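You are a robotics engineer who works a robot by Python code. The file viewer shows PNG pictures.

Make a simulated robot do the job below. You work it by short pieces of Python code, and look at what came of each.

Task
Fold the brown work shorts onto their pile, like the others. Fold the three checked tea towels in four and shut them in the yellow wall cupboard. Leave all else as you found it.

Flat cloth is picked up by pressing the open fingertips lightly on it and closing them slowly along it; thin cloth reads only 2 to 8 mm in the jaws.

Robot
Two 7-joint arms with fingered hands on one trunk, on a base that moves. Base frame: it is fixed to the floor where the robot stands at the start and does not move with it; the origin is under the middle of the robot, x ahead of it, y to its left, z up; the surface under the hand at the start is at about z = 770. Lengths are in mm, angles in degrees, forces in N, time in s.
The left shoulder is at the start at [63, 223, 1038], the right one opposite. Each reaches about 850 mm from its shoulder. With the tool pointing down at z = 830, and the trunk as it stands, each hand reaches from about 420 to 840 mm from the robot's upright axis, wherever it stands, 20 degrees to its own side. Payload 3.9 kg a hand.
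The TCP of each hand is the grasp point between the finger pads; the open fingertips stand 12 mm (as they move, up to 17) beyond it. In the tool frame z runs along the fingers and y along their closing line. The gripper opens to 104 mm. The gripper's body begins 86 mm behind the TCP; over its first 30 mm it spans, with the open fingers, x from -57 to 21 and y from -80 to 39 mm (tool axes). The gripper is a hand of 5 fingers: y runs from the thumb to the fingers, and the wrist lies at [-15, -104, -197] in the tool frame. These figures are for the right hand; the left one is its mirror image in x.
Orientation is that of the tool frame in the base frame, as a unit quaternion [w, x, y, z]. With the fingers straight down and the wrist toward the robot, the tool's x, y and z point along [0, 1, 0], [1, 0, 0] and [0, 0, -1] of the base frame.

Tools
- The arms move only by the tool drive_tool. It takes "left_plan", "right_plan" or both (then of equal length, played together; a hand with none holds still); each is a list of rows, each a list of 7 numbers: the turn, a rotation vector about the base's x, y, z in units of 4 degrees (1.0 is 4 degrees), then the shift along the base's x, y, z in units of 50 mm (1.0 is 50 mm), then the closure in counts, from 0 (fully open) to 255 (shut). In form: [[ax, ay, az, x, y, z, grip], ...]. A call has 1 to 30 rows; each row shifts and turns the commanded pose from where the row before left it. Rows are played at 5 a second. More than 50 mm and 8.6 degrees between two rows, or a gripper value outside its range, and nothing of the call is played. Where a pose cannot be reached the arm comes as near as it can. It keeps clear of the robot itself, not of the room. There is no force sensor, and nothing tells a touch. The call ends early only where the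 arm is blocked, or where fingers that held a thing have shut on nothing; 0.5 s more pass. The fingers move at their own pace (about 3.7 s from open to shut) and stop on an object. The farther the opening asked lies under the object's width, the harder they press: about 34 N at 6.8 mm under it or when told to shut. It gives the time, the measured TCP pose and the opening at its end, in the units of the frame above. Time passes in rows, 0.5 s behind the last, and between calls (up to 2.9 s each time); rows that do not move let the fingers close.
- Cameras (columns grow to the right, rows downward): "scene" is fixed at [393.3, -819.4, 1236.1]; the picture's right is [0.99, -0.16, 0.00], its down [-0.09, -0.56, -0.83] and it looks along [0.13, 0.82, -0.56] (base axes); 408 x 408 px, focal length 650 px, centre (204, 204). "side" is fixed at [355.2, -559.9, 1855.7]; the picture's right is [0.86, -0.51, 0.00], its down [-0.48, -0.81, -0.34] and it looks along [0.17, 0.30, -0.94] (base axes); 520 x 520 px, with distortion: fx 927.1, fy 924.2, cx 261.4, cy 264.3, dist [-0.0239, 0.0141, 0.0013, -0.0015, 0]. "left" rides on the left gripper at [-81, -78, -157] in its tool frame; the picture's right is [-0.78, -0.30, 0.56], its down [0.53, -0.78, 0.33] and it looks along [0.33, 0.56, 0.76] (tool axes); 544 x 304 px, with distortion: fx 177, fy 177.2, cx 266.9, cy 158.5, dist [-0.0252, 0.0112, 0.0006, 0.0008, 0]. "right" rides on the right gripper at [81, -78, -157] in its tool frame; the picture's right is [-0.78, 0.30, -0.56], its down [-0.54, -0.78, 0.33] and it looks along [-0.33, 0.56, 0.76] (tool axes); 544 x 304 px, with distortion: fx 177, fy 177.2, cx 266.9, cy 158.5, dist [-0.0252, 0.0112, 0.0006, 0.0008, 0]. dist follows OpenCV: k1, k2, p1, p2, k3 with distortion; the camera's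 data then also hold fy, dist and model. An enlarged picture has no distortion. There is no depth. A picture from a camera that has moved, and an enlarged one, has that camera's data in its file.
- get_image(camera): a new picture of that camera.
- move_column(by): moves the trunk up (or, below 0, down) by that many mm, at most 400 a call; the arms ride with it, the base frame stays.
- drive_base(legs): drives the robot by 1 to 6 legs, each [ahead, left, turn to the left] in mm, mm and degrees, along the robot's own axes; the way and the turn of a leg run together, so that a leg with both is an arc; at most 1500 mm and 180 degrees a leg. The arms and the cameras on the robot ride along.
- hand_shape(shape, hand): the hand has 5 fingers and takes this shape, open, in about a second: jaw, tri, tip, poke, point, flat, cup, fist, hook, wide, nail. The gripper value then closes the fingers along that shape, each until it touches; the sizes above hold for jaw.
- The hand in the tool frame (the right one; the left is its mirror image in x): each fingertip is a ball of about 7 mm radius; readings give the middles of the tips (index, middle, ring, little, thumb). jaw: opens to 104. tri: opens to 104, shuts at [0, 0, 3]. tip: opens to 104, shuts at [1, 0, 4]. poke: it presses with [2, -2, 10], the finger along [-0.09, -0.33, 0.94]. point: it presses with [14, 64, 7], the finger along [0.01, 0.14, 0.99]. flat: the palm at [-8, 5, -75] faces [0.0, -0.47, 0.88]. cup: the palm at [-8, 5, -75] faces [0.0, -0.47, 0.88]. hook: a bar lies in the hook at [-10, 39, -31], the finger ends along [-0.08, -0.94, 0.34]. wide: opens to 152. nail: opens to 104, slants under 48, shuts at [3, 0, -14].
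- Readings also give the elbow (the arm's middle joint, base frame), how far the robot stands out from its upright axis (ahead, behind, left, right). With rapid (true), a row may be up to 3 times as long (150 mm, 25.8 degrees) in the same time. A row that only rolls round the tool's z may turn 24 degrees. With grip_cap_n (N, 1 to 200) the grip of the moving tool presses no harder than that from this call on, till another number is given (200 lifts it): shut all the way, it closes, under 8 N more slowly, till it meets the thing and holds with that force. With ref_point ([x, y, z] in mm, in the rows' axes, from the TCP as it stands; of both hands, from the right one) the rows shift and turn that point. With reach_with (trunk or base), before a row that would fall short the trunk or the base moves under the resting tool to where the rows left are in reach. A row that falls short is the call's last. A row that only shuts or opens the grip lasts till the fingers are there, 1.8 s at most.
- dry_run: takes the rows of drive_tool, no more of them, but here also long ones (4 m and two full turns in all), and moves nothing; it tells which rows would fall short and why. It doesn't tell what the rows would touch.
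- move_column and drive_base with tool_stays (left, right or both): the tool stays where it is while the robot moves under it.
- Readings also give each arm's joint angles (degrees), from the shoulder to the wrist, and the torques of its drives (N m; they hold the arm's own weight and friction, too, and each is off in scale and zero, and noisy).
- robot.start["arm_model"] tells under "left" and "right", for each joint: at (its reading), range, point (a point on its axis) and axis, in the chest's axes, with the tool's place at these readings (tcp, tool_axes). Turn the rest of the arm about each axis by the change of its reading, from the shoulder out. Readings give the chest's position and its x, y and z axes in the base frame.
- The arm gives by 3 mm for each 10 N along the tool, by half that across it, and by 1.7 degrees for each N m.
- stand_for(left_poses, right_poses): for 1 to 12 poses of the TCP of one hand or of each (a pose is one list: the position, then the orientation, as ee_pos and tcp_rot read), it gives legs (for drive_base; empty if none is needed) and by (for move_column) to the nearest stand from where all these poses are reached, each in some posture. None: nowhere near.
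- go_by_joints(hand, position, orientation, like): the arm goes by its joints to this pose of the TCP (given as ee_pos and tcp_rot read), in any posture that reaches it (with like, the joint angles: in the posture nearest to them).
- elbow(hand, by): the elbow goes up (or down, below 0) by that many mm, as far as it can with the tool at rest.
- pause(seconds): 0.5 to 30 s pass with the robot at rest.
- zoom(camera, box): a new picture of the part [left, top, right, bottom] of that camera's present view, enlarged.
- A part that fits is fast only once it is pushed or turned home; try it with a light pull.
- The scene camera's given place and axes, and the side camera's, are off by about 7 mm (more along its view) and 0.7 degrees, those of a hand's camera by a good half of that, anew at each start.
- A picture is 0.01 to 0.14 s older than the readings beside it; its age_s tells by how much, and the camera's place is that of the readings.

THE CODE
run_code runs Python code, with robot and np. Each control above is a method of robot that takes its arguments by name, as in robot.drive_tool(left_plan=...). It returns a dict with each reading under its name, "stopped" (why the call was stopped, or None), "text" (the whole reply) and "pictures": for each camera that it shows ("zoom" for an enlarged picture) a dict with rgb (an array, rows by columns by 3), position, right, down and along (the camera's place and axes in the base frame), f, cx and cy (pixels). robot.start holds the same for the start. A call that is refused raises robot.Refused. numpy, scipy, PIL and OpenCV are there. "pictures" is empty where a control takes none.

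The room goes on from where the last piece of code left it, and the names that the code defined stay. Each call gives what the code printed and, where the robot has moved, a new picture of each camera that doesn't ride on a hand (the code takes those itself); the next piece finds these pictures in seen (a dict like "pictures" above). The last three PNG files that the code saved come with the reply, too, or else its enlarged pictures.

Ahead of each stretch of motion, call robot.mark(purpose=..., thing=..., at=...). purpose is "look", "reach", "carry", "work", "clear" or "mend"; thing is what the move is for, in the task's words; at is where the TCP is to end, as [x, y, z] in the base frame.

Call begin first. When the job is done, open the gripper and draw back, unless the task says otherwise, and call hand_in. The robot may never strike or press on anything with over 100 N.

Request:
begin()

```text
The code runs in /workdir/runs/start0.
time: 0.0
left_ee_pos: [495.4, -91.4, 925.2]
left_tcp_rot: [-0.001, 0.707, 0.707, -0.001]
left_grip_width: 103.8
left_shape: jaw
left_fingertips: [[-6.3, 57.8, 3.4], [10.9, 58.5, 3.7], [27.8, 59.7, -0.1], [43.6, 57.2, -18.4], [-0.6, -59.2, 1.9]]
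left_joint angles: [108.6, 4.1, -83.0, 96.3, 61.6, -97.1, 88.7]
left_joint torques: [16.05, 0.58, 6.96, -1.13, -0.64, -0.1, -0.07]
left_elbow: [387.0, 226.0, 1086.0]
right_ee_pos: [339.3, -372.6, 980.3]
right_tcp_rot: [-0.001, 0.707, 0.707, -0.001]
right_grip_width: 103.8
right_shape: jaw
right_fingertips: [[6.5, 58.2, 3.3], [-11.4, 59.3, 4.0], [-27.8, 58.2, -0.2], [-43.6, 57.1, -18.5], [-0.1, -58.7, 1.8]]
right_joint angles: [50.3, 129.5, -25.0, 135.8, 108.4, -49.3, 28.8]
right_joint torques: [1.43, 5.56, 6.19, -3.63, -0.43, 1.01, 0.05]
right_elbow: [-52.0, -481.0, 1205.0]
trunk travel left (down, up): [-164.0, 228.0]
robot x, y, heading: [4.0, -2.2, -0.1]
stands out: [570.0, 430.0, 280.0, 560.0]
chest position: [24.2, -2.1, 1044.6]
chest axes: [[0.9828, 0.0004, -0.1846], [0.0, 1.0, 0.002], [0.1846, -0.002, 0.9828]]
at 0 s; pictures: scene, side
```

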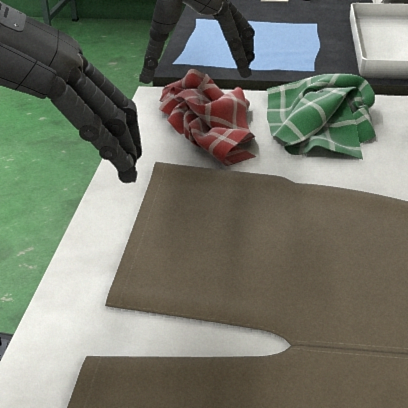

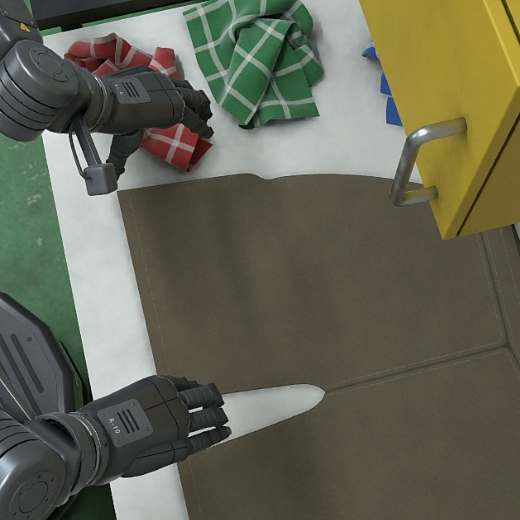

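```python
from PIL import Image
import cv2, json
print(robot.start.keys())
print({k:v for k,v in robot.start.items() if k not in ('pictures','text')})
def save(p,name,s=1):
    im=Image.fromarray(p['rgb'])
    if s!=1: im=im.resize((int(im.width*s),int(im.height*s)),Image.LANCZOS)
    im.save(name)
L=robot.get_image(camera='left'); R=robot.get_image(camera='right')
print(L['text']); print({k:v for k,v in L['pictures']['left'].items() if k!='rgb'})
save(L['pictures']['left'],'l.png',2); save(R['pictures']['right'],'r.png',2)
```

```text
dict_keys(['stopped', 'text', 'time', 'left_ee_pos', 'left_tcp_rot', 'left_grip_width', 'left_shape', 'left_fingertips', 'left_joint angles', 'left_joint torques', 'left_elbow', 'right_ee_pos', 'right_tcp_rot', 'right_grip_width', 'right_shape', 'right_fingertips', 'right_joint angles', 'right_joint torques', 'right_elbow', 'trunk travel left (down, up)', 'robot x, y, heading', 'stands out', 'chest position', 'chest axes', 'pictures', 'arm_model'])
{'stopped': None, 'time': 0.0, 'left_ee_pos': [495.4, -91.4, 925.2], 'left_tcp_rot': [-0.001, 0.707, 0.707, -0.001], 'left_grip_width': 103.8, 'left_shape': 'jaw', 'left_fingertips': [[-6.3, 57.8, 3.4], [10.9, 58.5, 3.7], [27.8, 59.7, -0.1], [43.6, 57.2, -18.4], [-0.6, -59.2, 1.9]], 'left_joint angles': [108.6, 4.1, -83.0, 96.3, 61.6, -97.1, 88.7], 'left_joint torques': [16.05, 0.58, 6.96, -1.13, -0.64, -0.1, -0.07], 'left_elbow': [387.0, 226.0, 1086.0], 'right_ee_pos': [339.3, -372.6, 980.3], 'right_tcp_rot': [-0.001, 0.707, 0.707, -0.001], 'right_grip_width': 103.8, 'right_shape': 'jaw', 'right_fingertips': [[6.5, 58.2, 3.3], [-11.4, 59.3, 4.0], [-27.8, 58.2, -0.2], [-43.6, 57.1, -18.5], [-0.1, -58.7, 1.8]], 'right_joint angles': [50.3, 129.5, -25.0, 135.8, 108.4, -49.3, 28.8], 'right_joint torques':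 [1.43, 5.56, 6.19, -3.63, -0.43, 1.01, 0.05], 'right_elbow': [-52.0, -481.0, 1205.0], 'trunk travel left (down, up)': [-164.0, 228.0], 'robot x, y, heading': [4.0, -2.2, -0.1], 'stands out': [570.0, 430.0, 280.0, 560.0], 'chest position': [24.2, -2.1, 1044.6], 'chest axes': [[0.9828, 0.0004, -0.1846], [0.0, 1.0, 0.002], [0.1846, -0.002, 0.9828]], 'arm_model': {'left': {'at': [108.61, 4.06, -83.02, 96.26, 61.58, -97.09, 88.66], 'range': [[-66.0, 170.0], [-23.0, 147.0], [-147.0, 147.0], [2.0, 144.0], [-164.0, 164.0], [-115.0, 115.0], [-172.0, 172.0]], 'point': [[39.1, 155.6, 0.2], [39.1, 225.2, 0.0], [132.0, 232.1, 31.4], [349.3, 228.6, 107.3], [360.8, 131.9, 124.0], [345.2, -72.0, 145.4], [385.8, -72.1, 108.4]], 'axis': [[-0.0004, -1.0, 0.002], [-0.3199, 0.002, 0.9475], [-0.9451, -0.071, -0.3189], [0.3256, -0.1233, -0.9374], [0.0759, 0.9917, -0.1041], [-0.6739, -0.0259, -0.7384], [-0.7387, 0.0027, 0.6741]], 'slides': [False, False, False, False, False, False, False], 'tcp': [484.2, -87.7, -29.1], 'tool_axes': [[0.0003, 1.0, -0.0037], [0.9829, 0.0004, 0.1842], [0.1842, -0.0037, -0.9829]]}, 'right': {'at': [50.27, 129.47, -25.03, 135.76, 108.41, -49.27, 28.8], 'range': [[-66.0, 170.0], [-23.0, 147.0], [-147.0, 147.0], [2.0, 144.0], [-164.0, 164.0], [-115.0, 115.0], [-172.0, 172.0]], 'point': [[39.0, -151.4, 0.8], [38.9, -220.9, 0.9], [-9.2, -296.7, 41.0], [-104.8, -478.9, 144.2], [-9.8, -458.1, 161.7], [181.4, -383.1, 171.9], [222.0, -383.2, 134.8]], 'axis': [[-0.0004, -1.0, 0.002], [-0.6386, -0.0013, -0.7696], [-0.4895, -0.7709, 0.4075], [-0.2679, 0.5776, 0.7711], [0.9296, 0.3651, 0.0494], [0.3246, -0.8751, 0.3588], [0.7386, -0.0024, -0.6741]], 'slides': [False, False, False, False, False, False, False], 'tcp': [320.3, -368.7, -2.8], 'tool_axes': [[0.0001, 1.0, -0.0034],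 [0.9829, 0.0005, 0.1842], [0.1842, -0.0034, -0.9829]]}}}
taken
{'position': array([ 418.1, -173. , 1082.8]), 'right': array([-0.2958, -0.7767, -0.5562]), 'down': array([-0.7787,  0.5333, -0.3307]), 'along': array([ 0.5534,  0.3352, -0.7625]), 'f': 177.0, 'cx': 266.9, 'cy': 158.5, 'fy': 177.2, 'dist': array([-0.0252,  0.0112,  0.0006,  0.0008,  0.    ]), 'model': 'radial', 'age_s': 0.043}
at 0 s; pictures: l.png, r.png
```

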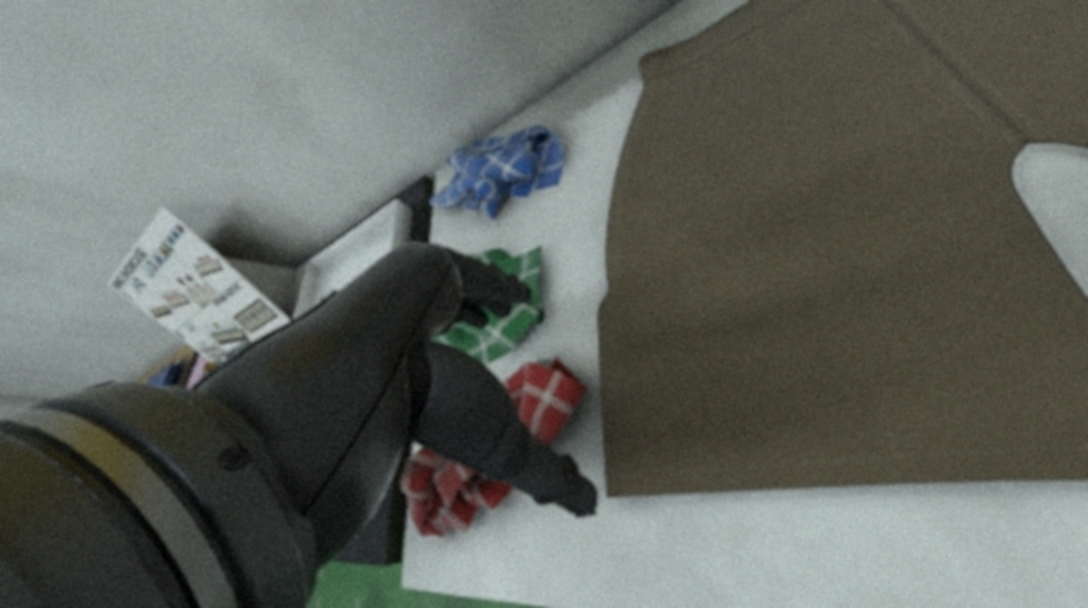

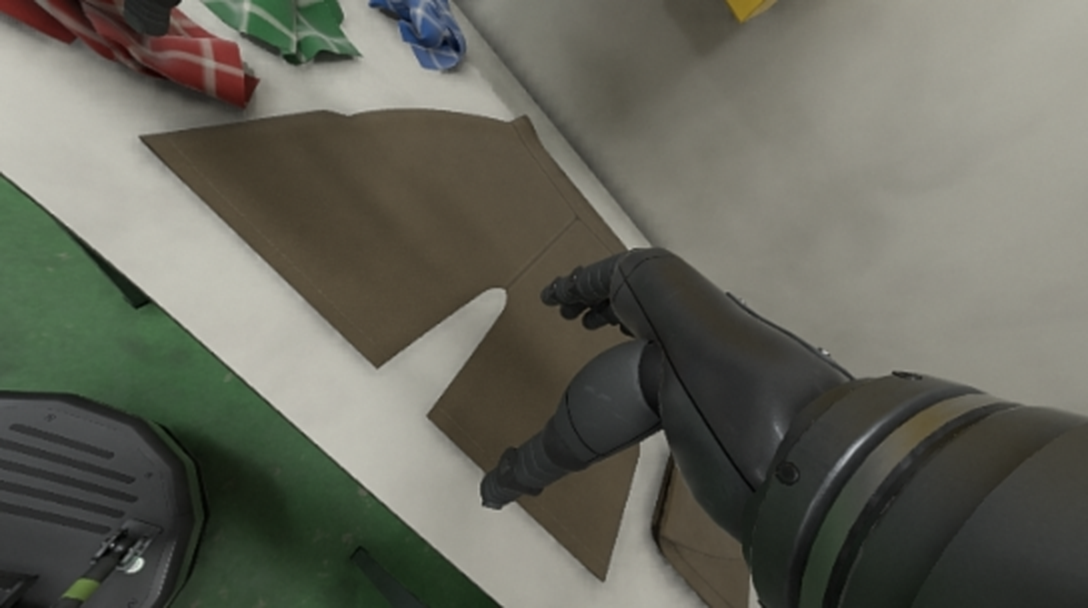

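```python
from scipy.spatial.transform import Rotation as Rot
def cam_K(p):
    return np.array([[p['f'],0,p['cx']],[0,p.get('fy',p['f']),p['cy']],[0,0,1.]]), np.array(p.get('dist',np.zeros(5)),float)
def proj(p,P):
    P=np.asarray(P,float).reshape(-1,3)
    Rm=np.array([p['right'],p['down'],p['along']])
    c=(P-p['position'])@Rm.T
    K,d=cam_K(p)
    z=c[:,2]; x=c[:,0]/z; y=c[:,1]/z; r2=x*x+y*y
    rad=1+d[0]*r2+d[1]*r2*r2+d[4]*r2**3
    xd=x*rad+2*d[2]*x*y+d[3]*(r2+2*x*x); yd=y*rad+d[2]*(r2+2*y*y)+2*d[3]*x*y
    uv=np.stack([K[0,0]*xd+K[0,2],K[1,1]*yd+K[1,2]],1)
    uv[(z<=1)|(r2>5)]=-1000
    return uv
def ray(p,u,v):
    K,d=cam_K(p)
    q=cv2.undistortPoints(np.array([[[u,v]]],float),K,d)[0,0]
    r=q[0]*np.array(p['right'])+q[1]*np.array(p['down'])+np.array(p['along'])
    return np.array(p['position'],float), r/np.linalg.norm(r)
def hit(p,u,v,z=770):
    o,r=ray(p,u,v); return o+r*(z-o[2])/r[2]
def tri(*obs):
    A=np.zeros((3,3));b=np.zeros(3);rs=[]
    for p,u,v in obs:
        o,r=ray(p,u,v); M=np.eye(3)-np.outer(r,r); A+=M;b+=M@o; rs.append((o,M))
    X=np.linalg.solve(A,b); return X,[round(float(np.linalg.norm(M@(X-o))),1) for o,M in rs]
def ortho(p,x0=200,x1=1100,y0=-1100,y1=300,z=770,s=1.0,grid=100):
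    # up = +x, left = +y
    H=int((x1-x0)*s);W=int((y1-y0)*s)
    xs=x1-np.arange(H)/s; ys=y1-np.arange(W)/s
    X,Y=np.meshgrid(xs,ys,indexing='ij')
    uv=proj(p,np.stack([X.ravel(),Y.ravel(),np.full(X.size,z)],1)).astype(np.float32)
    im=cv2.remap(np.ascontiguousarray(p['rgb']),uv[:,0].reshape(H,W),uv[:,1].reshape(H,W),cv2.INTER_CUBIC)
    if grid:
        ov=im.copy()
        for x in range(int(np.ceil(x0/grid))*grid,int(x1)+1,grid):
            r=int((x1-x)*s); cv2.line(ov,(0,r),(W,r),(0,255,255),1); cv2.putText(im,str(x),(2,r-2),0,0.4,(255,0,255),1);cv2.putText(ov,str(x),(2,r-2),0,0.4,(255,0,255),1)
        for y in range(int(np.ceil(y0/grid))*grid,int(y1)+1,grid):
            c=int((y1-y)*s); cv2.line(ov,(c,0),(c,H),(0,255,255),1); cv2.putText(im,str(y),(c+2,12),0,0.4,(255,0,255),1);cv2.putText(ov,str(y),(c+2,12),0,0.4,(255,0,255),1)
        im=cv2.addWeighted(im,0.7,ov,0.3,0)
    return im
def sv(im,name): Image.fromarray(im).save(name)
def pic(c): return robot.get_image(camera=c)['pictures'][c]
l0=L['pictures']['left']; r0=R['pictures']['right']; sc0=robot.start['pictures']['scene']; sd0=robot.start['pictures']['side']
sv(ortho(l0,s=0.8),'a.png'); sv(ortho(r0,s=0.8),'b.png')
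sv(np.hstack([ortho(sc0,y0=-700,y1=200,s=0.8),ortho(sd0,y0=-700,y1=200,s=0.8)]),'c.png')
```

```text
at 0 s; pictures: a.png, b.png, c.png
```

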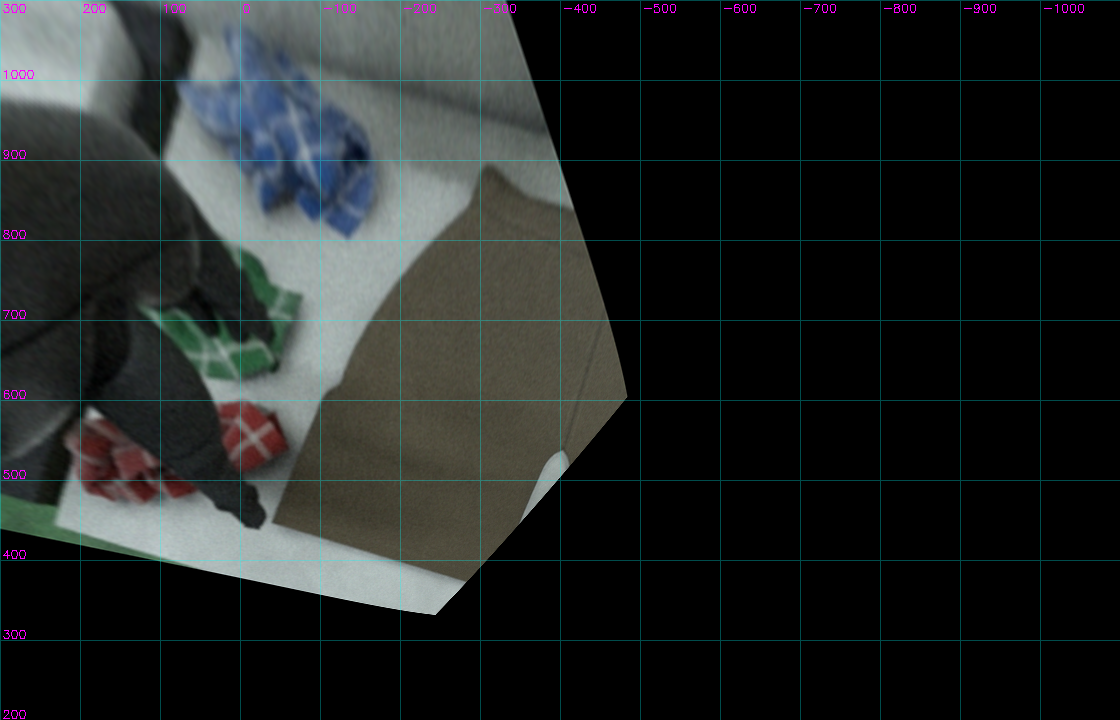

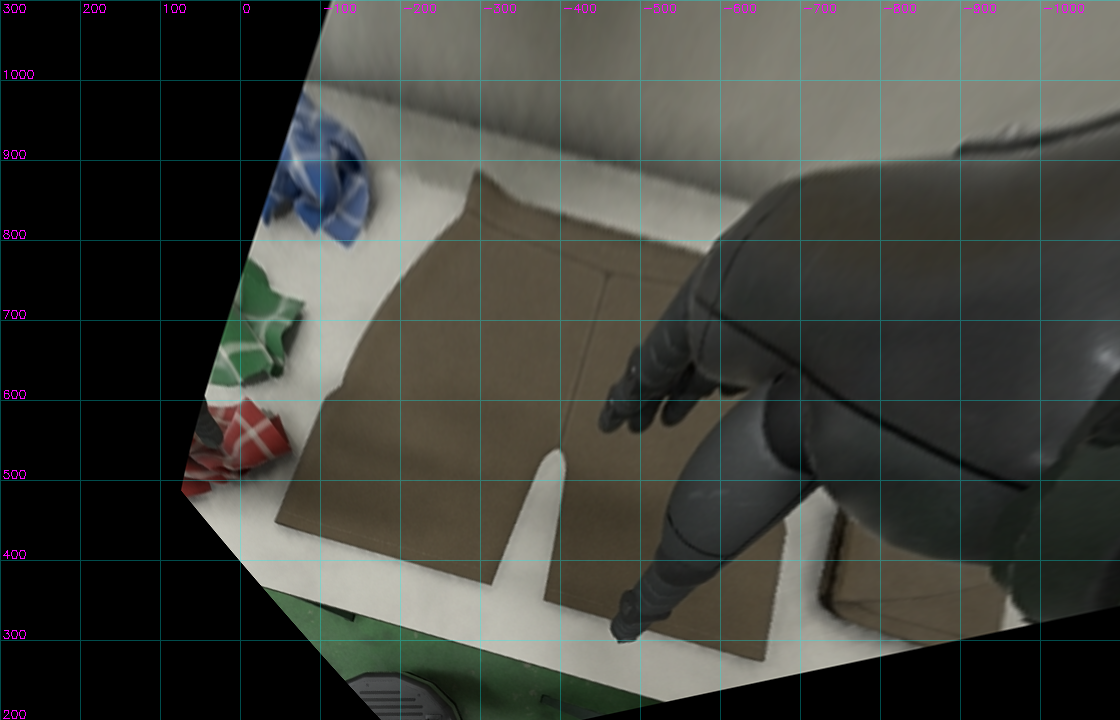

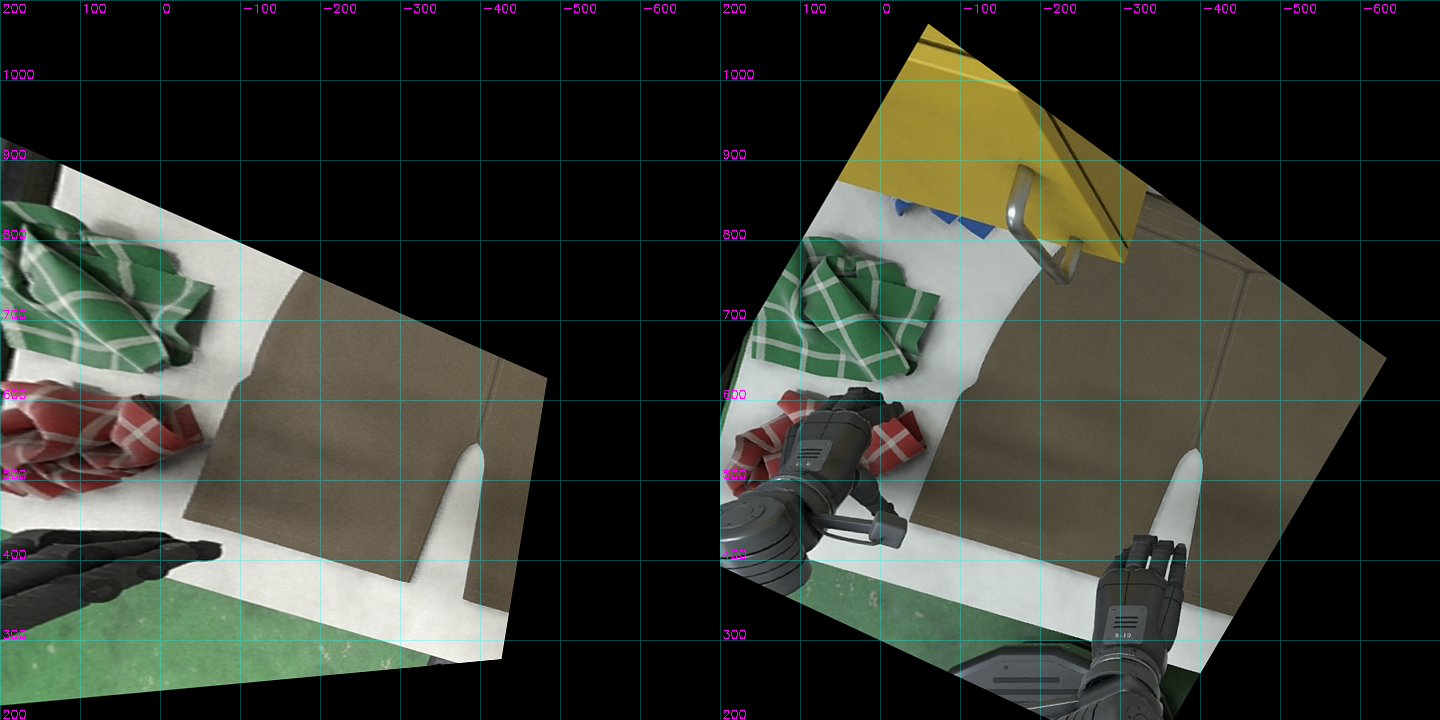

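```python
def zoom(c,box):
    r=robot.zoom(camera=c,box=box); return r['pictures']['zoom']
z1=zoom('right',[290,200,400,304]); print(z1['rgb'].shape,{k:v for k,v in z1.items() if k!='rgb'})
z2=zoom('side',[320,0,520,260])
z3=zoom('scene',[130,0,408,200])
save(z1,'a.png');save(z2,'b.png');save(z3,'c.png')
```

```text
(307, 544, 3) {'position': array([ 261.8, -291.7, 1137.7]), 'right': array([ 0.299 , -0.7757,  0.5558]), 'down': array([-0.7765, -0.5363, -0.3307]), 'along': array([ 0.5546, -0.3327, -0.7626]), 'f': 515.4, 'cx': 42.3, 'cy': -121.0, 'age_s': 0.032}
at 0 s; pictures: a.png, b.png, c.png
```

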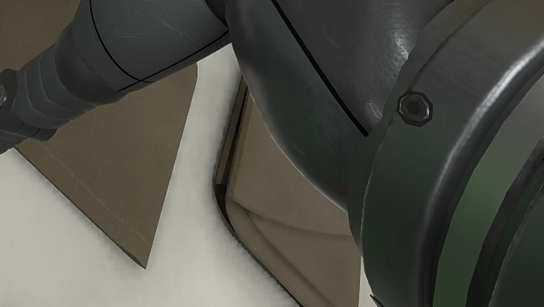

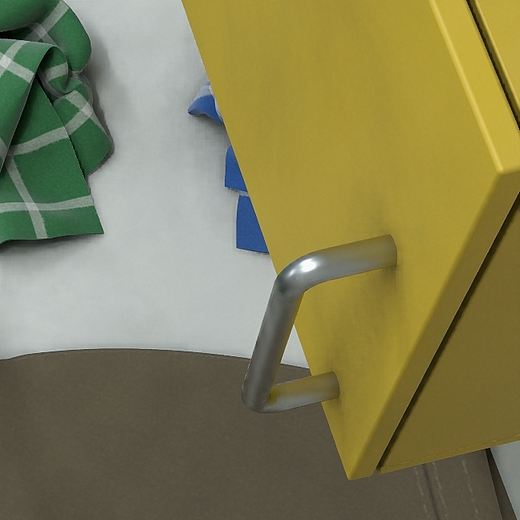

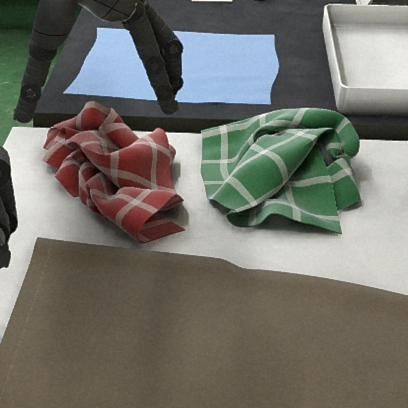

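```python
a=hit(r0,140/2,136/2); b=hit(r0,603/2,581/2); c=hit(r0,377/2,367/2); d=hit(r0,428/2,415/2)
print(a,c,d,b, np.degrees(np.arctan2(*(b-a)[[0,1]])))
print('corner heights', tri((r0,70,68),(l0,608/2,495/2),(sc0,155.5,162.5),(sd0,117.5,191)))
print('crotch', tri((r0,503/2,290/2),(l0,1029/2,143/2),(sc0,291,346),(sd0,325,393)))
print('inner', tri((r0,377/2,367/2),(sc0,105.5,305)))
print('cupboard corner', tri((r0,742/2,22/2),(sd0,445,239)))
e1=hit(r0,0,172/2); e2=hit(r0,500/2,607/2); print(e1,e2,np.degrees(np.arctan2(*(e2-e1)[[0,1]])))
e1=hit(sc0,138,87); e2=hit(sc0,0,358); print(e1,e2,np.degrees(np.arctan2(*(e2-e1)[[0,1]])))
e1=hit(sd0,43,140); e2=hit(sd0,118,519); print(e1,e2,np.degrees(np.arctan2(*(e2-e1)[[0,1]])))
z4=zoom('right',[300,0,440,80]); save(z4,'a.png',2)
z5=zoom('left',[190,40,330,200]); save(z5,'b.png',2)
```

```text
[448.76956174 -43.62458431 770.        ] [ 370.0862116  -313.64219674  770.        ] [ 351.56762059 -381.23319149  770.        ] [ 273.84644593 -654.08121588  770.        ] -164.0106251073858
corner heights (array([448.95133288, -42.33733127, 774.89674533]), [4.1, 2.2, 3.8, 3.1])
crotch (array([ 539.87989692, -398.6008662 ,  771.31486139]), [3.7, 4.7, 6.7, 2.2])
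inner (array([ 371.3767118 , -313.13451269,  771.30589617]), [1.7, 1.7])
cupboard corner (array([ 647.63858971, -384.35639666, 1096.25164917]), [2.3, 2.3])
[367.82854984 -26.64613654 770.        ] [ 222.42223221 -528.13727588  770.        ] -163.83059298883265
[448.89556162 230.01596174 770.        ] [ 271.75661187 -367.69506616  770.        ] -163.49216790240402
[399.37158964  78.91524849 770.        ] [ 260.83866134 -400.25321868  770.        ] -163.87483078308887
at 0 s; pictures: a.png, b.png
```

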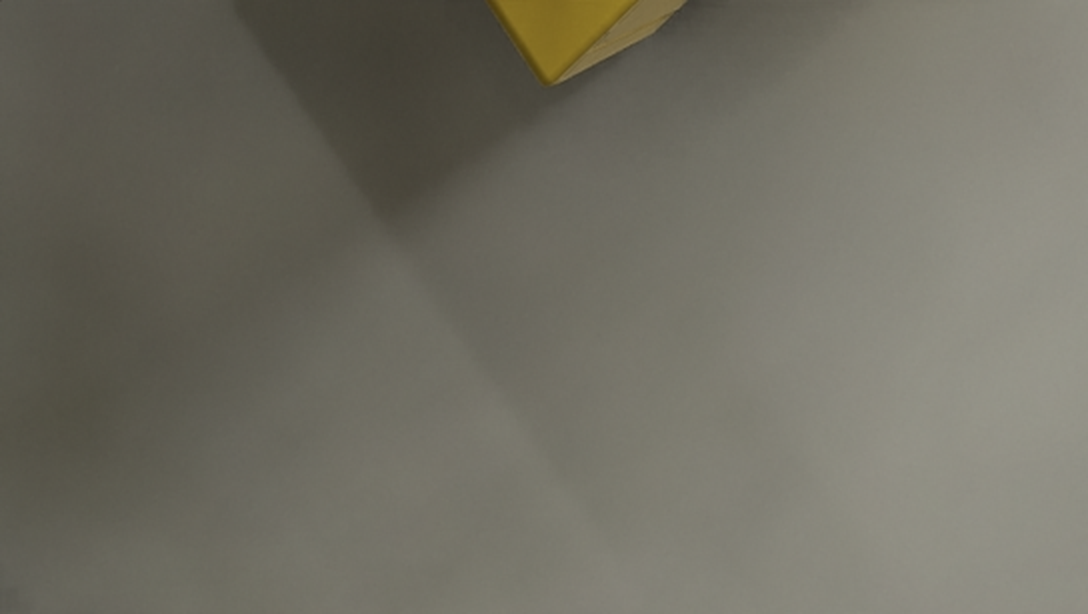

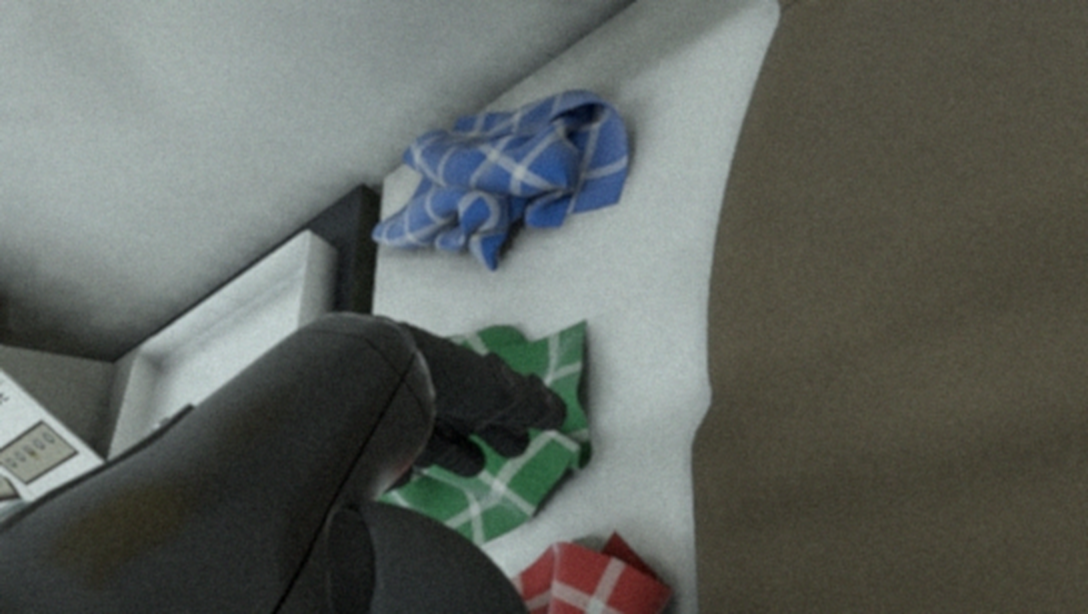

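```python
TH=np.radians(-16.1)
RT=np.array([[np.cos(TH),-np.sin(TH),0],[np.sin(TH),np.cos(TH),0],[0,0,1]])  # table->base
def B(p): return RT@np.asarray(p,float)
def T(p): return RT.T@np.asarray(p,float)
def orthoT(p,u0=300,u1=1050,v0=-900,v1=450,z=772,s=1.0,grid=100):
    q=dict(p); 
    for k in ('position','right','down','along'): q[k]=T(p[k])
    return ortho(q,u0,u1,v0,v1,z,s,grid)
def hitT(p,u,v,z=772): return T(hit(p,u,v,z))
np.set_printoptions(precision=1,suppress=True,linewidth=160)
print('cup corner',T([647.6,-384.4,1096]))
# door plane u=729: intersect side-camera rays
def hitU(p,px,py,u):
    o,r=ray(p,px,py); o=T(o); r=T(r); return o+r*(u-o[0])/r[0]
for nm,(px,py) in dict(top=(500,170),bot=(350,480),h1=(392,252),h2=(333,387),botl=(183,0),topl=(430,0)).items(): print(nm,hitU(z2,px,py,729))
for U in (690,695,700): print(U,hitU(z2,290,280,U),hitU(z2,253,400,U))
sv(orthoT(r0),'a.png'); sv(orthoT(l0),'b.png'); sv(np.hstack([orthoT(sc0,v0=-400,v1=450,s=.85),orthoT(sd0,v0=-400,v1=450,s=.85)]),'c.png')
```

```text
cup corner [ 728.8 -189.7 1096. ]
top [ 729.  -184.  1350.8]
bot [ 729.  -186.3 1091.3]
h1 [ 729.  -150.5 1238.3]
h2 [ 729.  -149.5 1113.3]
botl [ 729.    76.5 1093.1]
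topl [ 729.  -117.6 1350.1]
690 [ 690.  -149.2 1231.7] [ 690.  -150.9 1123.9]
695 [ 695.  -141.7 1215.6] [ 695.  -143.4 1105. ]
700 [ 700.  -134.2 1199.5] [ 700.  -136.  1086.1]
at 0 s; pictures: a.png, b.png, c.png
```

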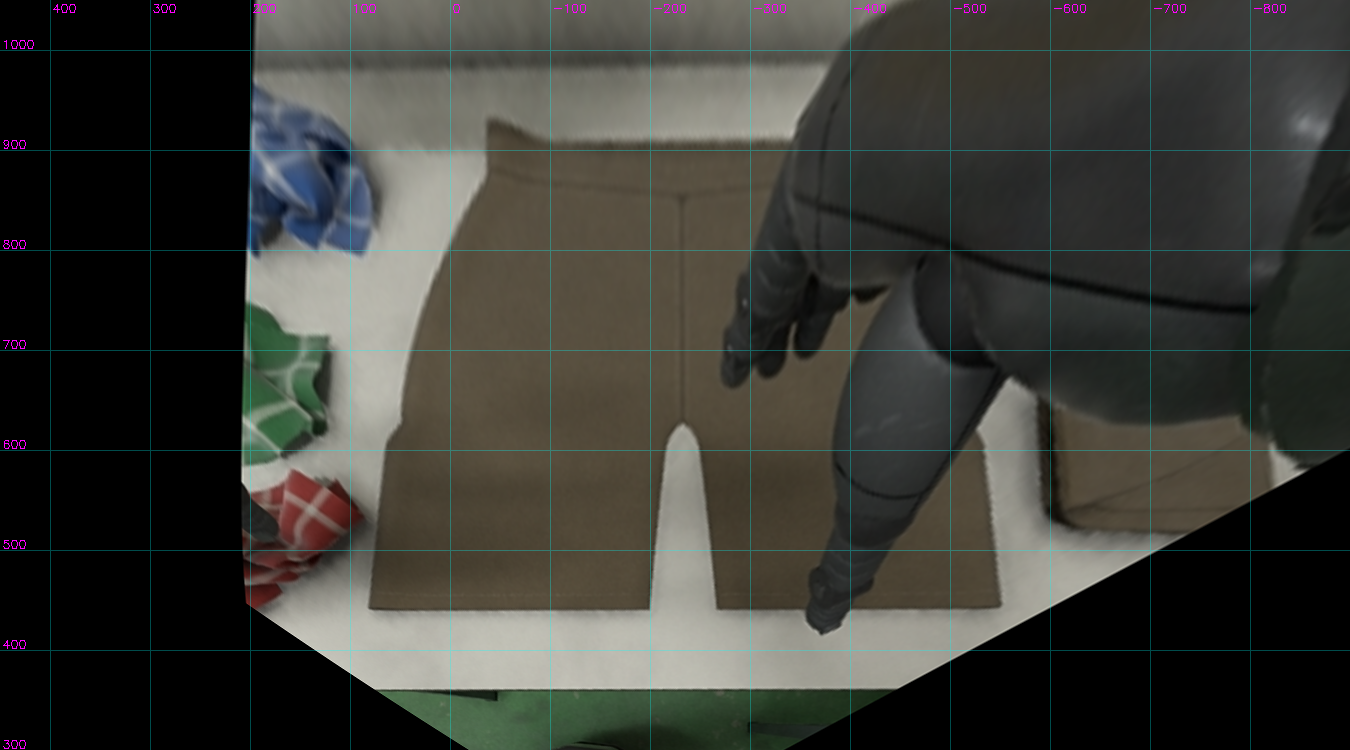

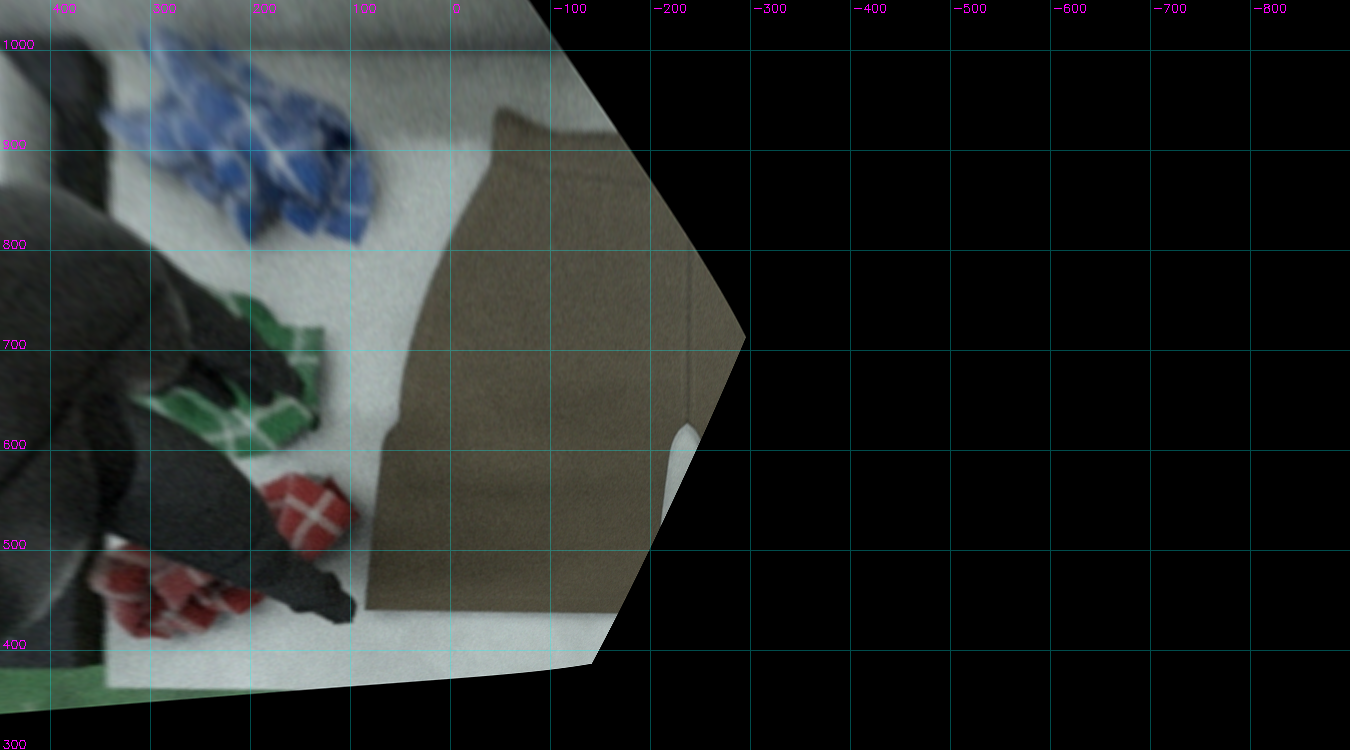

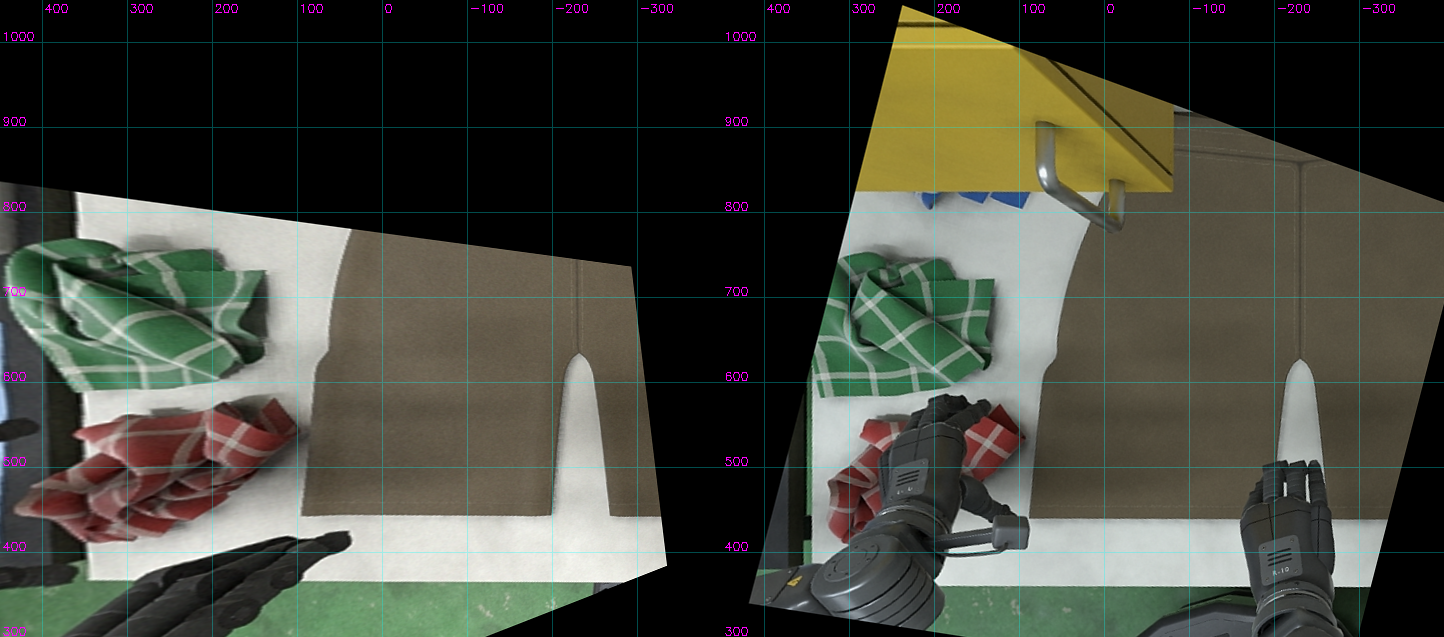

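```python
z6=zoom('right',[0,80,260,304]); save(z6,'a.png',2)
for px in [(140,303),(70,232),(358,552),(405,605)]: print(hitT(r0,px[0]/2,px[1]/2,0), hitT(r0,px[0]/2,px[1]/2,400))
for zz in (100,200,300): print(zz,[hit(r0,px[0]/2,px[1]/2,zz) for px in [(205,515),(165,425),(60,392),(180,575)]])
z7=zoom('side',[0,270,200,520]); save(z7,'b.png',2)
z8=zoom('scene',[0,0,200,408]); save(z8,'c.png',2)
```

```text
[399.5 298.8  -0. ] [375.9 120.7 400. ]
[416.  506.4   0. ] [386.6 255.3 400. ]
[ 306.8 -498.     0. ] [ 315.8 -395.9  400. ]
[ 285.  -686.9    0. ] [ 301.7 -518.4  400. ]
100 [array([ 144. , -224.4,  100. ]), array([260.5, -60.9, 100. ]), array([251.9, 103. , 100. ]), array([  50., -253.,  100.])]
200 [array([ 155.3, -230.8,  200. ]), array([260.6, -83.1, 200. ]), array([252.9,  65. , 200. ]), array([  70.4, -256.7,  200. ])]
300 [array([ 166.7, -237.3,  300. ]), array([ 260.7, -105.4,  300. ]), array([253.8,  27. , 300. ]), array([  90.9, -260.4,  300. ])]
at 0 s; pictures: a.png, b.png, c.png
```

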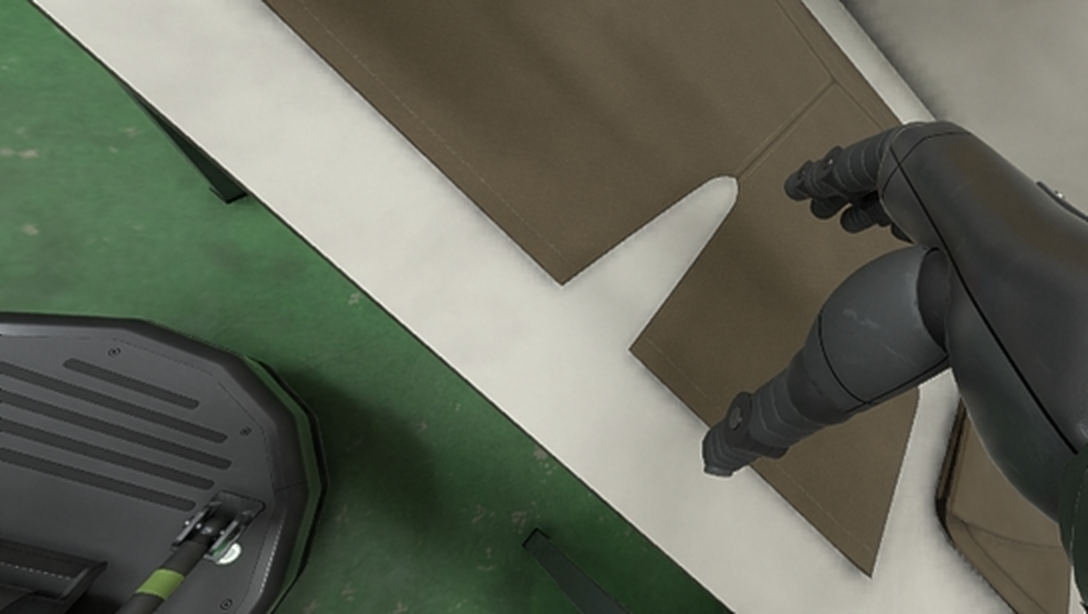

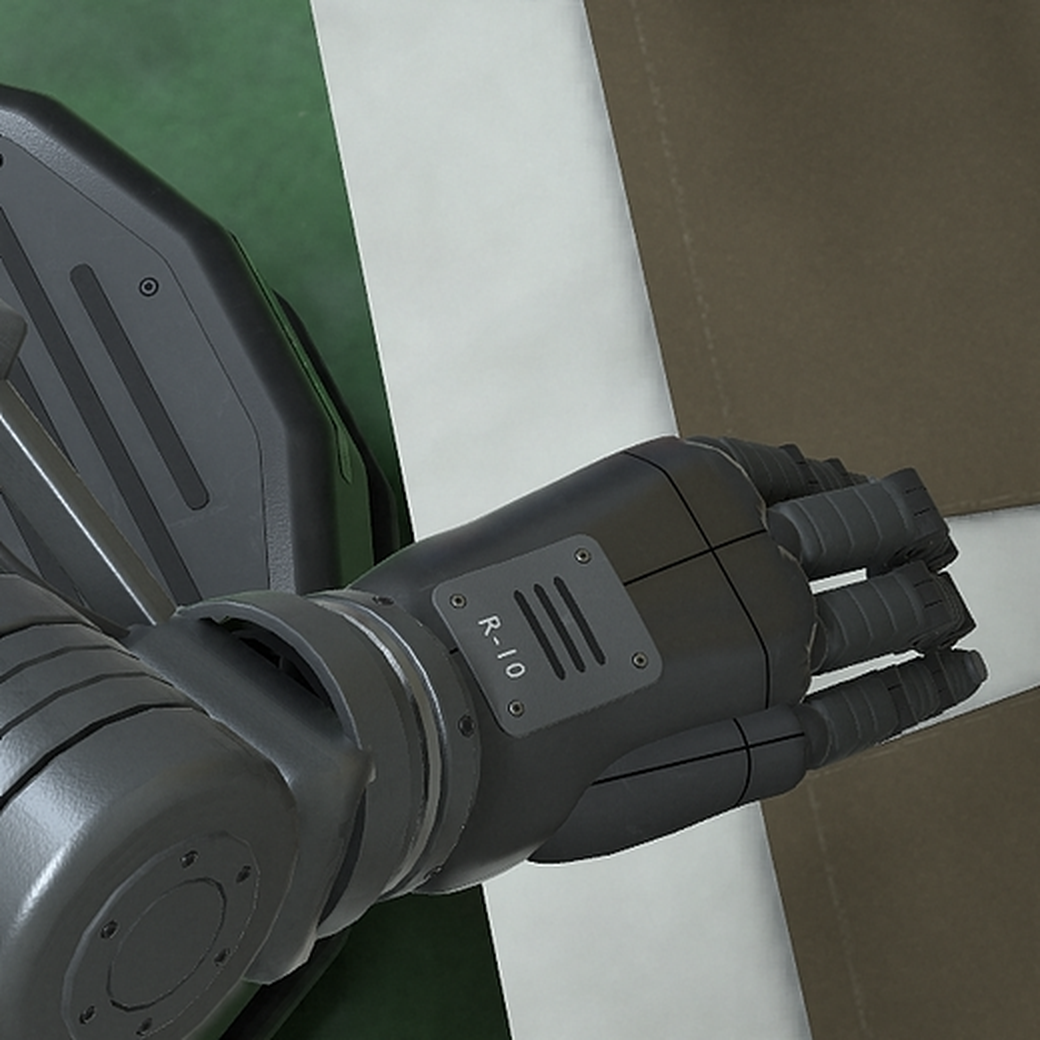

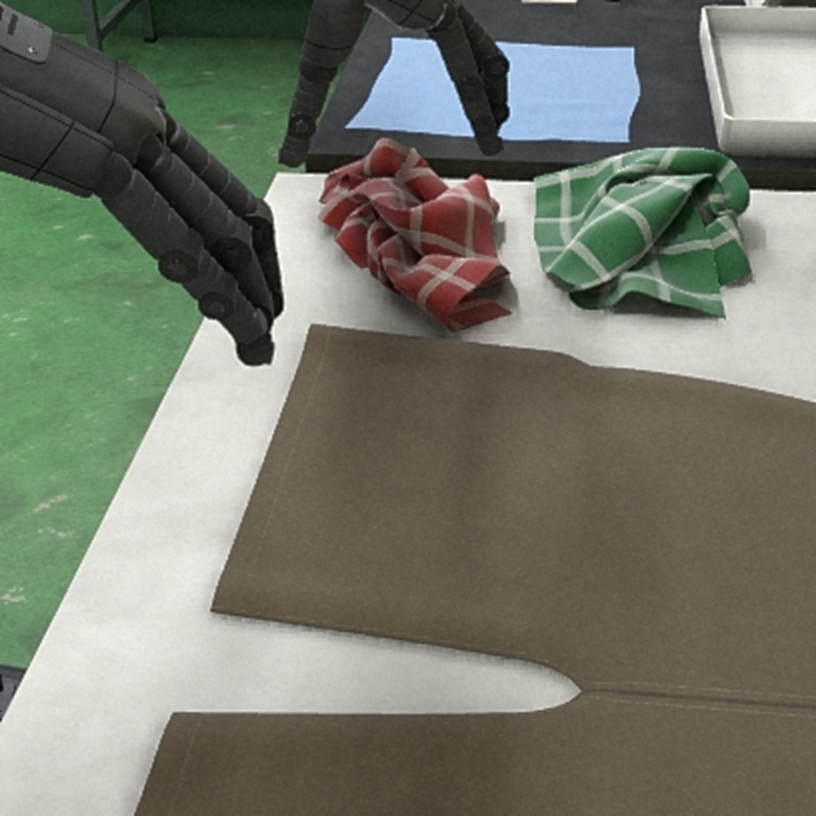

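```python
from scipy.spatial.transform import Slerp
RTr=Rot.from_matrix(RT)
R0=Rot.from_matrix(np.array([[0,1,0],[1,0,0],[0,0,-1.]]).T)
def ori(yaw=0,pitch=0,roll=0):
    # table frame. pitch>0: fingers point forward (away from wrist side); roll>0 about forward axis
    return Rot.from_euler('z',yaw,degrees=True)*Rot.from_euler('x',roll,degrees=True)*Rot.from_euler('y',-pitch,degrees=True)*R0
def q2R(q): return Rot.from_quat([q[1],q[2],q[3],q[0]])
def R2q(r): q=r.as_quat(); return [q[3],q[0],q[1],q[2]]
last=dict(robot.start)
cmd={}
def meas(h,r=None):
    r=r or last
    return T(r[h+'_ee_pos']), RTr.inv()*q2R(r[h+'_tcp_rot'])
def sync(hs=('left','right')):
    for h in hs:
        p,r=meas(h); g=cmd[h][2] if h in cmd else 0
        cmd[h]=(p,r,g)
sync()
def ypr(r):
    e=(r*R0.inv()).as_euler('ZXY',degrees=True); return np.array([e[0],-e[2],e[1]])
def show(r=None):
    r=r or last
    print('t',r['time'],'stopped:',r['stopped'])
    for h in ('left','right'):
        p,o=meas(h,r); print(' ',h,p,'ypr',ypr(o),'w',r[h+'_grip_width'],'err',p-cmd[h][0],'elb',T(r[h+'_elbow']),'q',np.array(r[h+'_joint angles']))
    x,y,hd=r['robot x, y, heading']; print('  base',T([x,y,0])[:2],round(hd-np.degrees(TH),1),'chest',T(r['chest position']),'trunk',r['trunk travel left (down, up)'])
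def rows_from(h,seq,start=None):
    p,r,g=start or cmd[h]; out=[]
    for (p2,r2,g2) in seq:
        rv=B((r2*r.inv()).as_rotvec(degrees=True))/4; d=B(np.asarray(p2)-p)/50
        out.append([float(x) for x in (*rv,*d)]+[float(np.clip(g2,0,255))]); p,r=np.asarray(p2,float),r2
    return out
def path(start,wps,n=None,step=35,rstep=6.5,ease=True,smooth=0.35):
    # wps: list of (pos,rot,grip); corners rounded; returns n poses
    P=[np.asarray(start[0],float)];Rr=[start[1]];G=[start[2]]
    for w in wps:
        P.append(np.asarray(w[0],float) if w[0] is not None else P[-1]);Rr.append(w[1] if w[1] is not None else Rr[-1]);G.append(w[2] if len(w)>2 and w[2] is not None else G[-1])
    c=[max(np.linalg.norm(P[i+1]-P[i])/step,np.degrees((Rr[i+1]*Rr[i].inv()).magnitude())/rstep,1e-3) for i in range(len(P)-1)]
    s=np.concatenate([[0],np.cumsum(c)])
    if n is None: n=max(1,int(np.ceil(s[-1]*(1.12 if ease else 1))))
    t=np.arange(1,n+1)/n
    if ease: t=t-0.35*np.sin(2*np.pi*t)/(2*np.pi)
    t=np.clip(t*s[-1],0,s[-1]); sl=Slerp(s,Rot.concatenate(Rr)); P=np.array(P)
    f=lambda tt: np.array([np.interp(tt,s,P[:,k]) for k in range(3)])
    out=[]
    for tt in t:
        w=min(smooth*3,tt,s[-1]-tt)
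        p=np.mean([f(tt+a*w) for a in np.linspace(-1,1,7)],0) if smooth else f(tt)
        out.append((p,sl(tt),float(np.interp(tt,s,G))))
    return out
def play(left=None,right=None,quiet=False,**kw):
    global last
    n=max(len(left or []),len(right or []))
    seqs={h:(list(s)+[s[-1]]*(n-len(s))) for h,s in (('left',left),('right',right)) if s}
    k=int(np.ceil(n/30)); m=int(np.ceil(n/k))
    for i in range(0,n,m):
        a={h+'_plan':rows_from(h,s[i:i+m]) for h,s in seqs.items()}
        last=robot.drive_tool(**a,**kw)
        for h,s in seqs.items(): e=s[i:i+m][-1]; cmd[h]=(np.asarray(e[0],float),e[1],e[2])
        if last['stopped']:
            print('STOPPED',last['text']); show(); sync(tuple(seqs)); return False
    if not quiet: show()
    return True
def go(left=None,right=None,n=None,step=35,rstep=6.5,smooth=0.35,ease=True,**kw):
    W={h:w for h,w in (('left',left),('right',right)) if w}
    if n is None: n=max(len(path(cmd[h],w,None,step,rstep,ease)) for h,w in W.items())
    return play(**{h:path(cmd[h],w,n,step,rstep,ease,smooth) for h,w in W.items()},**kw)
def dry(left=None,right=None):
    a={}
    for h,w in (('left',left),('right',right)):
        if w: a[h+'_plan']=rows_from(h,[(np.asarray(x[0],float),x[1],0) for x in w])
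    print(robot.dry_run(**a)['text'])
def mark(purpose,thing,atT): robot.mark(purpose=purpose,thing=thing,at=[round(float(x),1) for x in B(atT)])
def camat(h,p,r):
    s=1 if h=='right' else -1
    Rb=RTr*r
    d=dict(l0 if h=='left' else r0)
    src=l0 if h=='left' else r0
    p0=np.array(robot.start[h+'_ee_pos']); Rs=q2R(robot.start[h+'_tcp_rot'])
    d['position']=B(p)+Rb.apply(Rs.inv().apply(src['position']-p0))
    for k in ('right','down','along'): d[k]=Rb.apply(Rs.inv().apply(src[k]))
    return d
def preview(h,p,r,polys):
    c=camat(h,p,r); im=cv2.resize(c['rgb'],None,fx=1,fy=1).copy()
    for P in polys:
        P=np.array(P,float); Q=np.concatenate([np.linspace(P[i],P[(i+1)%len(P)],30) for i in range(len(P))])
        for u,v in proj(c,Q@RT.T): 
            if abs(u)<2000 and abs(v)<2000: cv2.circle(im,(int(u),int(v)),1,(255,0,255),-1)
    return im
def rect(u0,u1,v0,v1,z): return [(u0,v0,z),(u1,v0,z),(u1,v1,z),(u0,v1,z)]
polys=[rect(510,800,-590,-830,810),rect(0,320,-490,-800,450),rect(0,320,-490,-800,0)]
ims=[preview('right',p,ori(y),polys) for p,y in [((440,-560,1050),-60),((400,-620,1050),-60),((440,-560,1080),-80),((440,-640,1050),-75)]]
sv(np.vstack([np.hstack(ims[:2]),np.hstack(ims[2:])]),'a.png')
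show()
dry(right=[((440,-560,1080),ori(-80))])
```

```text
t 0.0 stopped: None
  left [501.3  49.6 925.2] ypr [16.1 -0.2  0. ] w 103.8 err [0. 0. 0.] elb [ 309.1  324.5 1086. ] q [108.6   4.1 -83.   96.3  61.6 -97.1  88.7]
  right [ 429.3 -263.9  980.3] ypr [16.1 -0.2  0. ] w 103.8 err [0. 0. 0.] elb [  83.4 -476.6 1205. ] q [ 50.3 129.5 -25.  135.8 108.4 -49.3  28.8]
  base [ 4.5 -1. ] 16.0 chest [  23.8    4.7 1044.6] trunk [-164.0, 228.0]
every row is in reach
right fingertips at the last pose, as now bent (base frame): [[267.0, -717.0, 1078.0], [249.0, -717.0, 1077.0], [233.0, -715.0, 1081.0], [218.0, -711.0, 1100.0], [273.0, -600.0, 1079.0]]
at 0 s; pictures: scene, side, a.png
```

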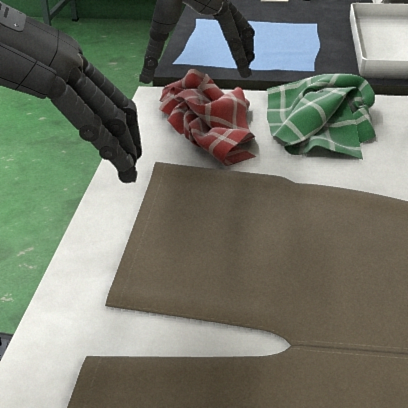

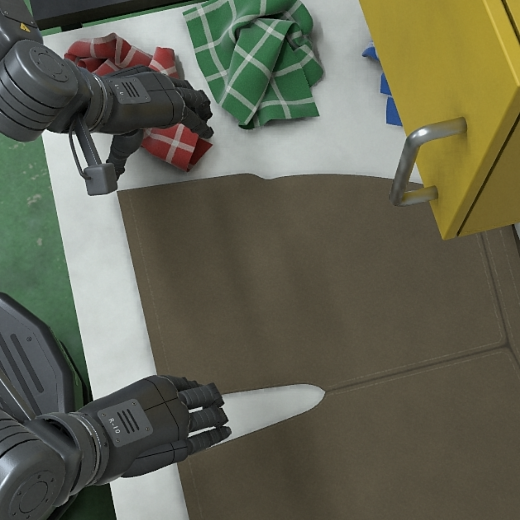

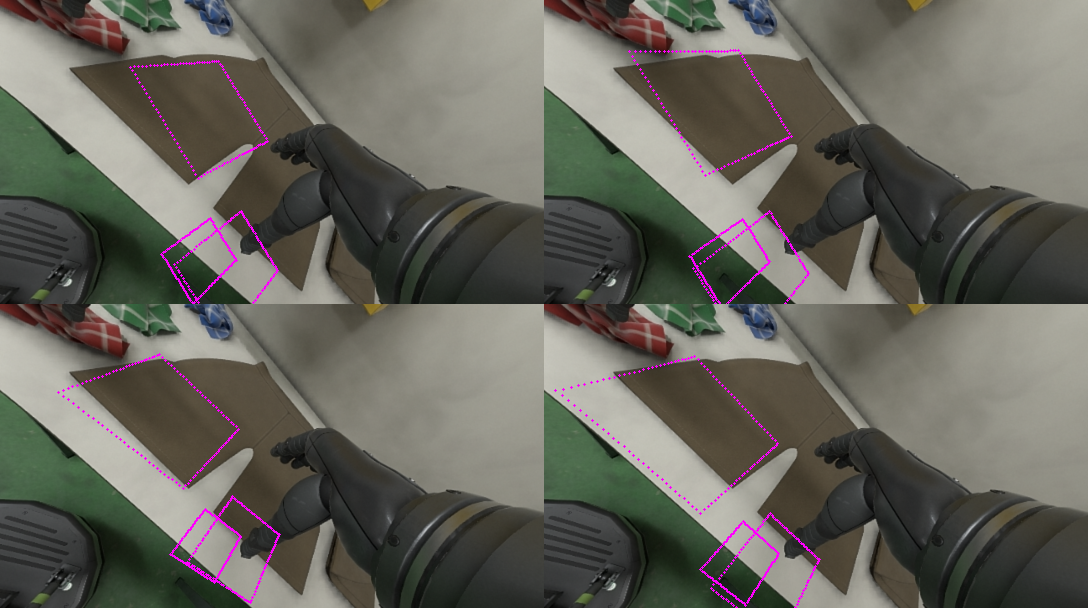

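```python
mark('look','pile of folded shorts',(385,-570,1030))
go(right=[((385,-570,1030),ori(-55),0)])
r1=pic('right'); save(r1,'a.png',2)
z1=zoom('right',[90,20,310,200]); save(z1,'b.png',2)
sv(orthoT(r1,u0=200,v0=-1200,v1=-100,z=800),'c.png')
```

```text
t 3.2 stopped: None
  left [500.8  49.6 925.4] ypr [16.1 -0.1  0.1] w 103.8 err [-0.5  0.1  0.2] elb [ 308.9  325.4 1086. ] q [108.7   4.1 -83.   96.3  61.7 -97.2  88.6]
  right [ 384.3 -569.8 1029.6] ypr [-54.9   0.    0.1] w 103.8 err [-0.7  0.2 -0.4] elb [  14.1 -477.8 1167. ] q [ 68.7 135.4 -46.4 109.3  87.2 -78.7  56.3]
  base [ 4.5 -1. ] 16.0 chest [  23.6    4.1 1044.2] trunk [-164.0, 228.0]
at 3 s; pictures: scene, side, a.png, b.png, c.png
```

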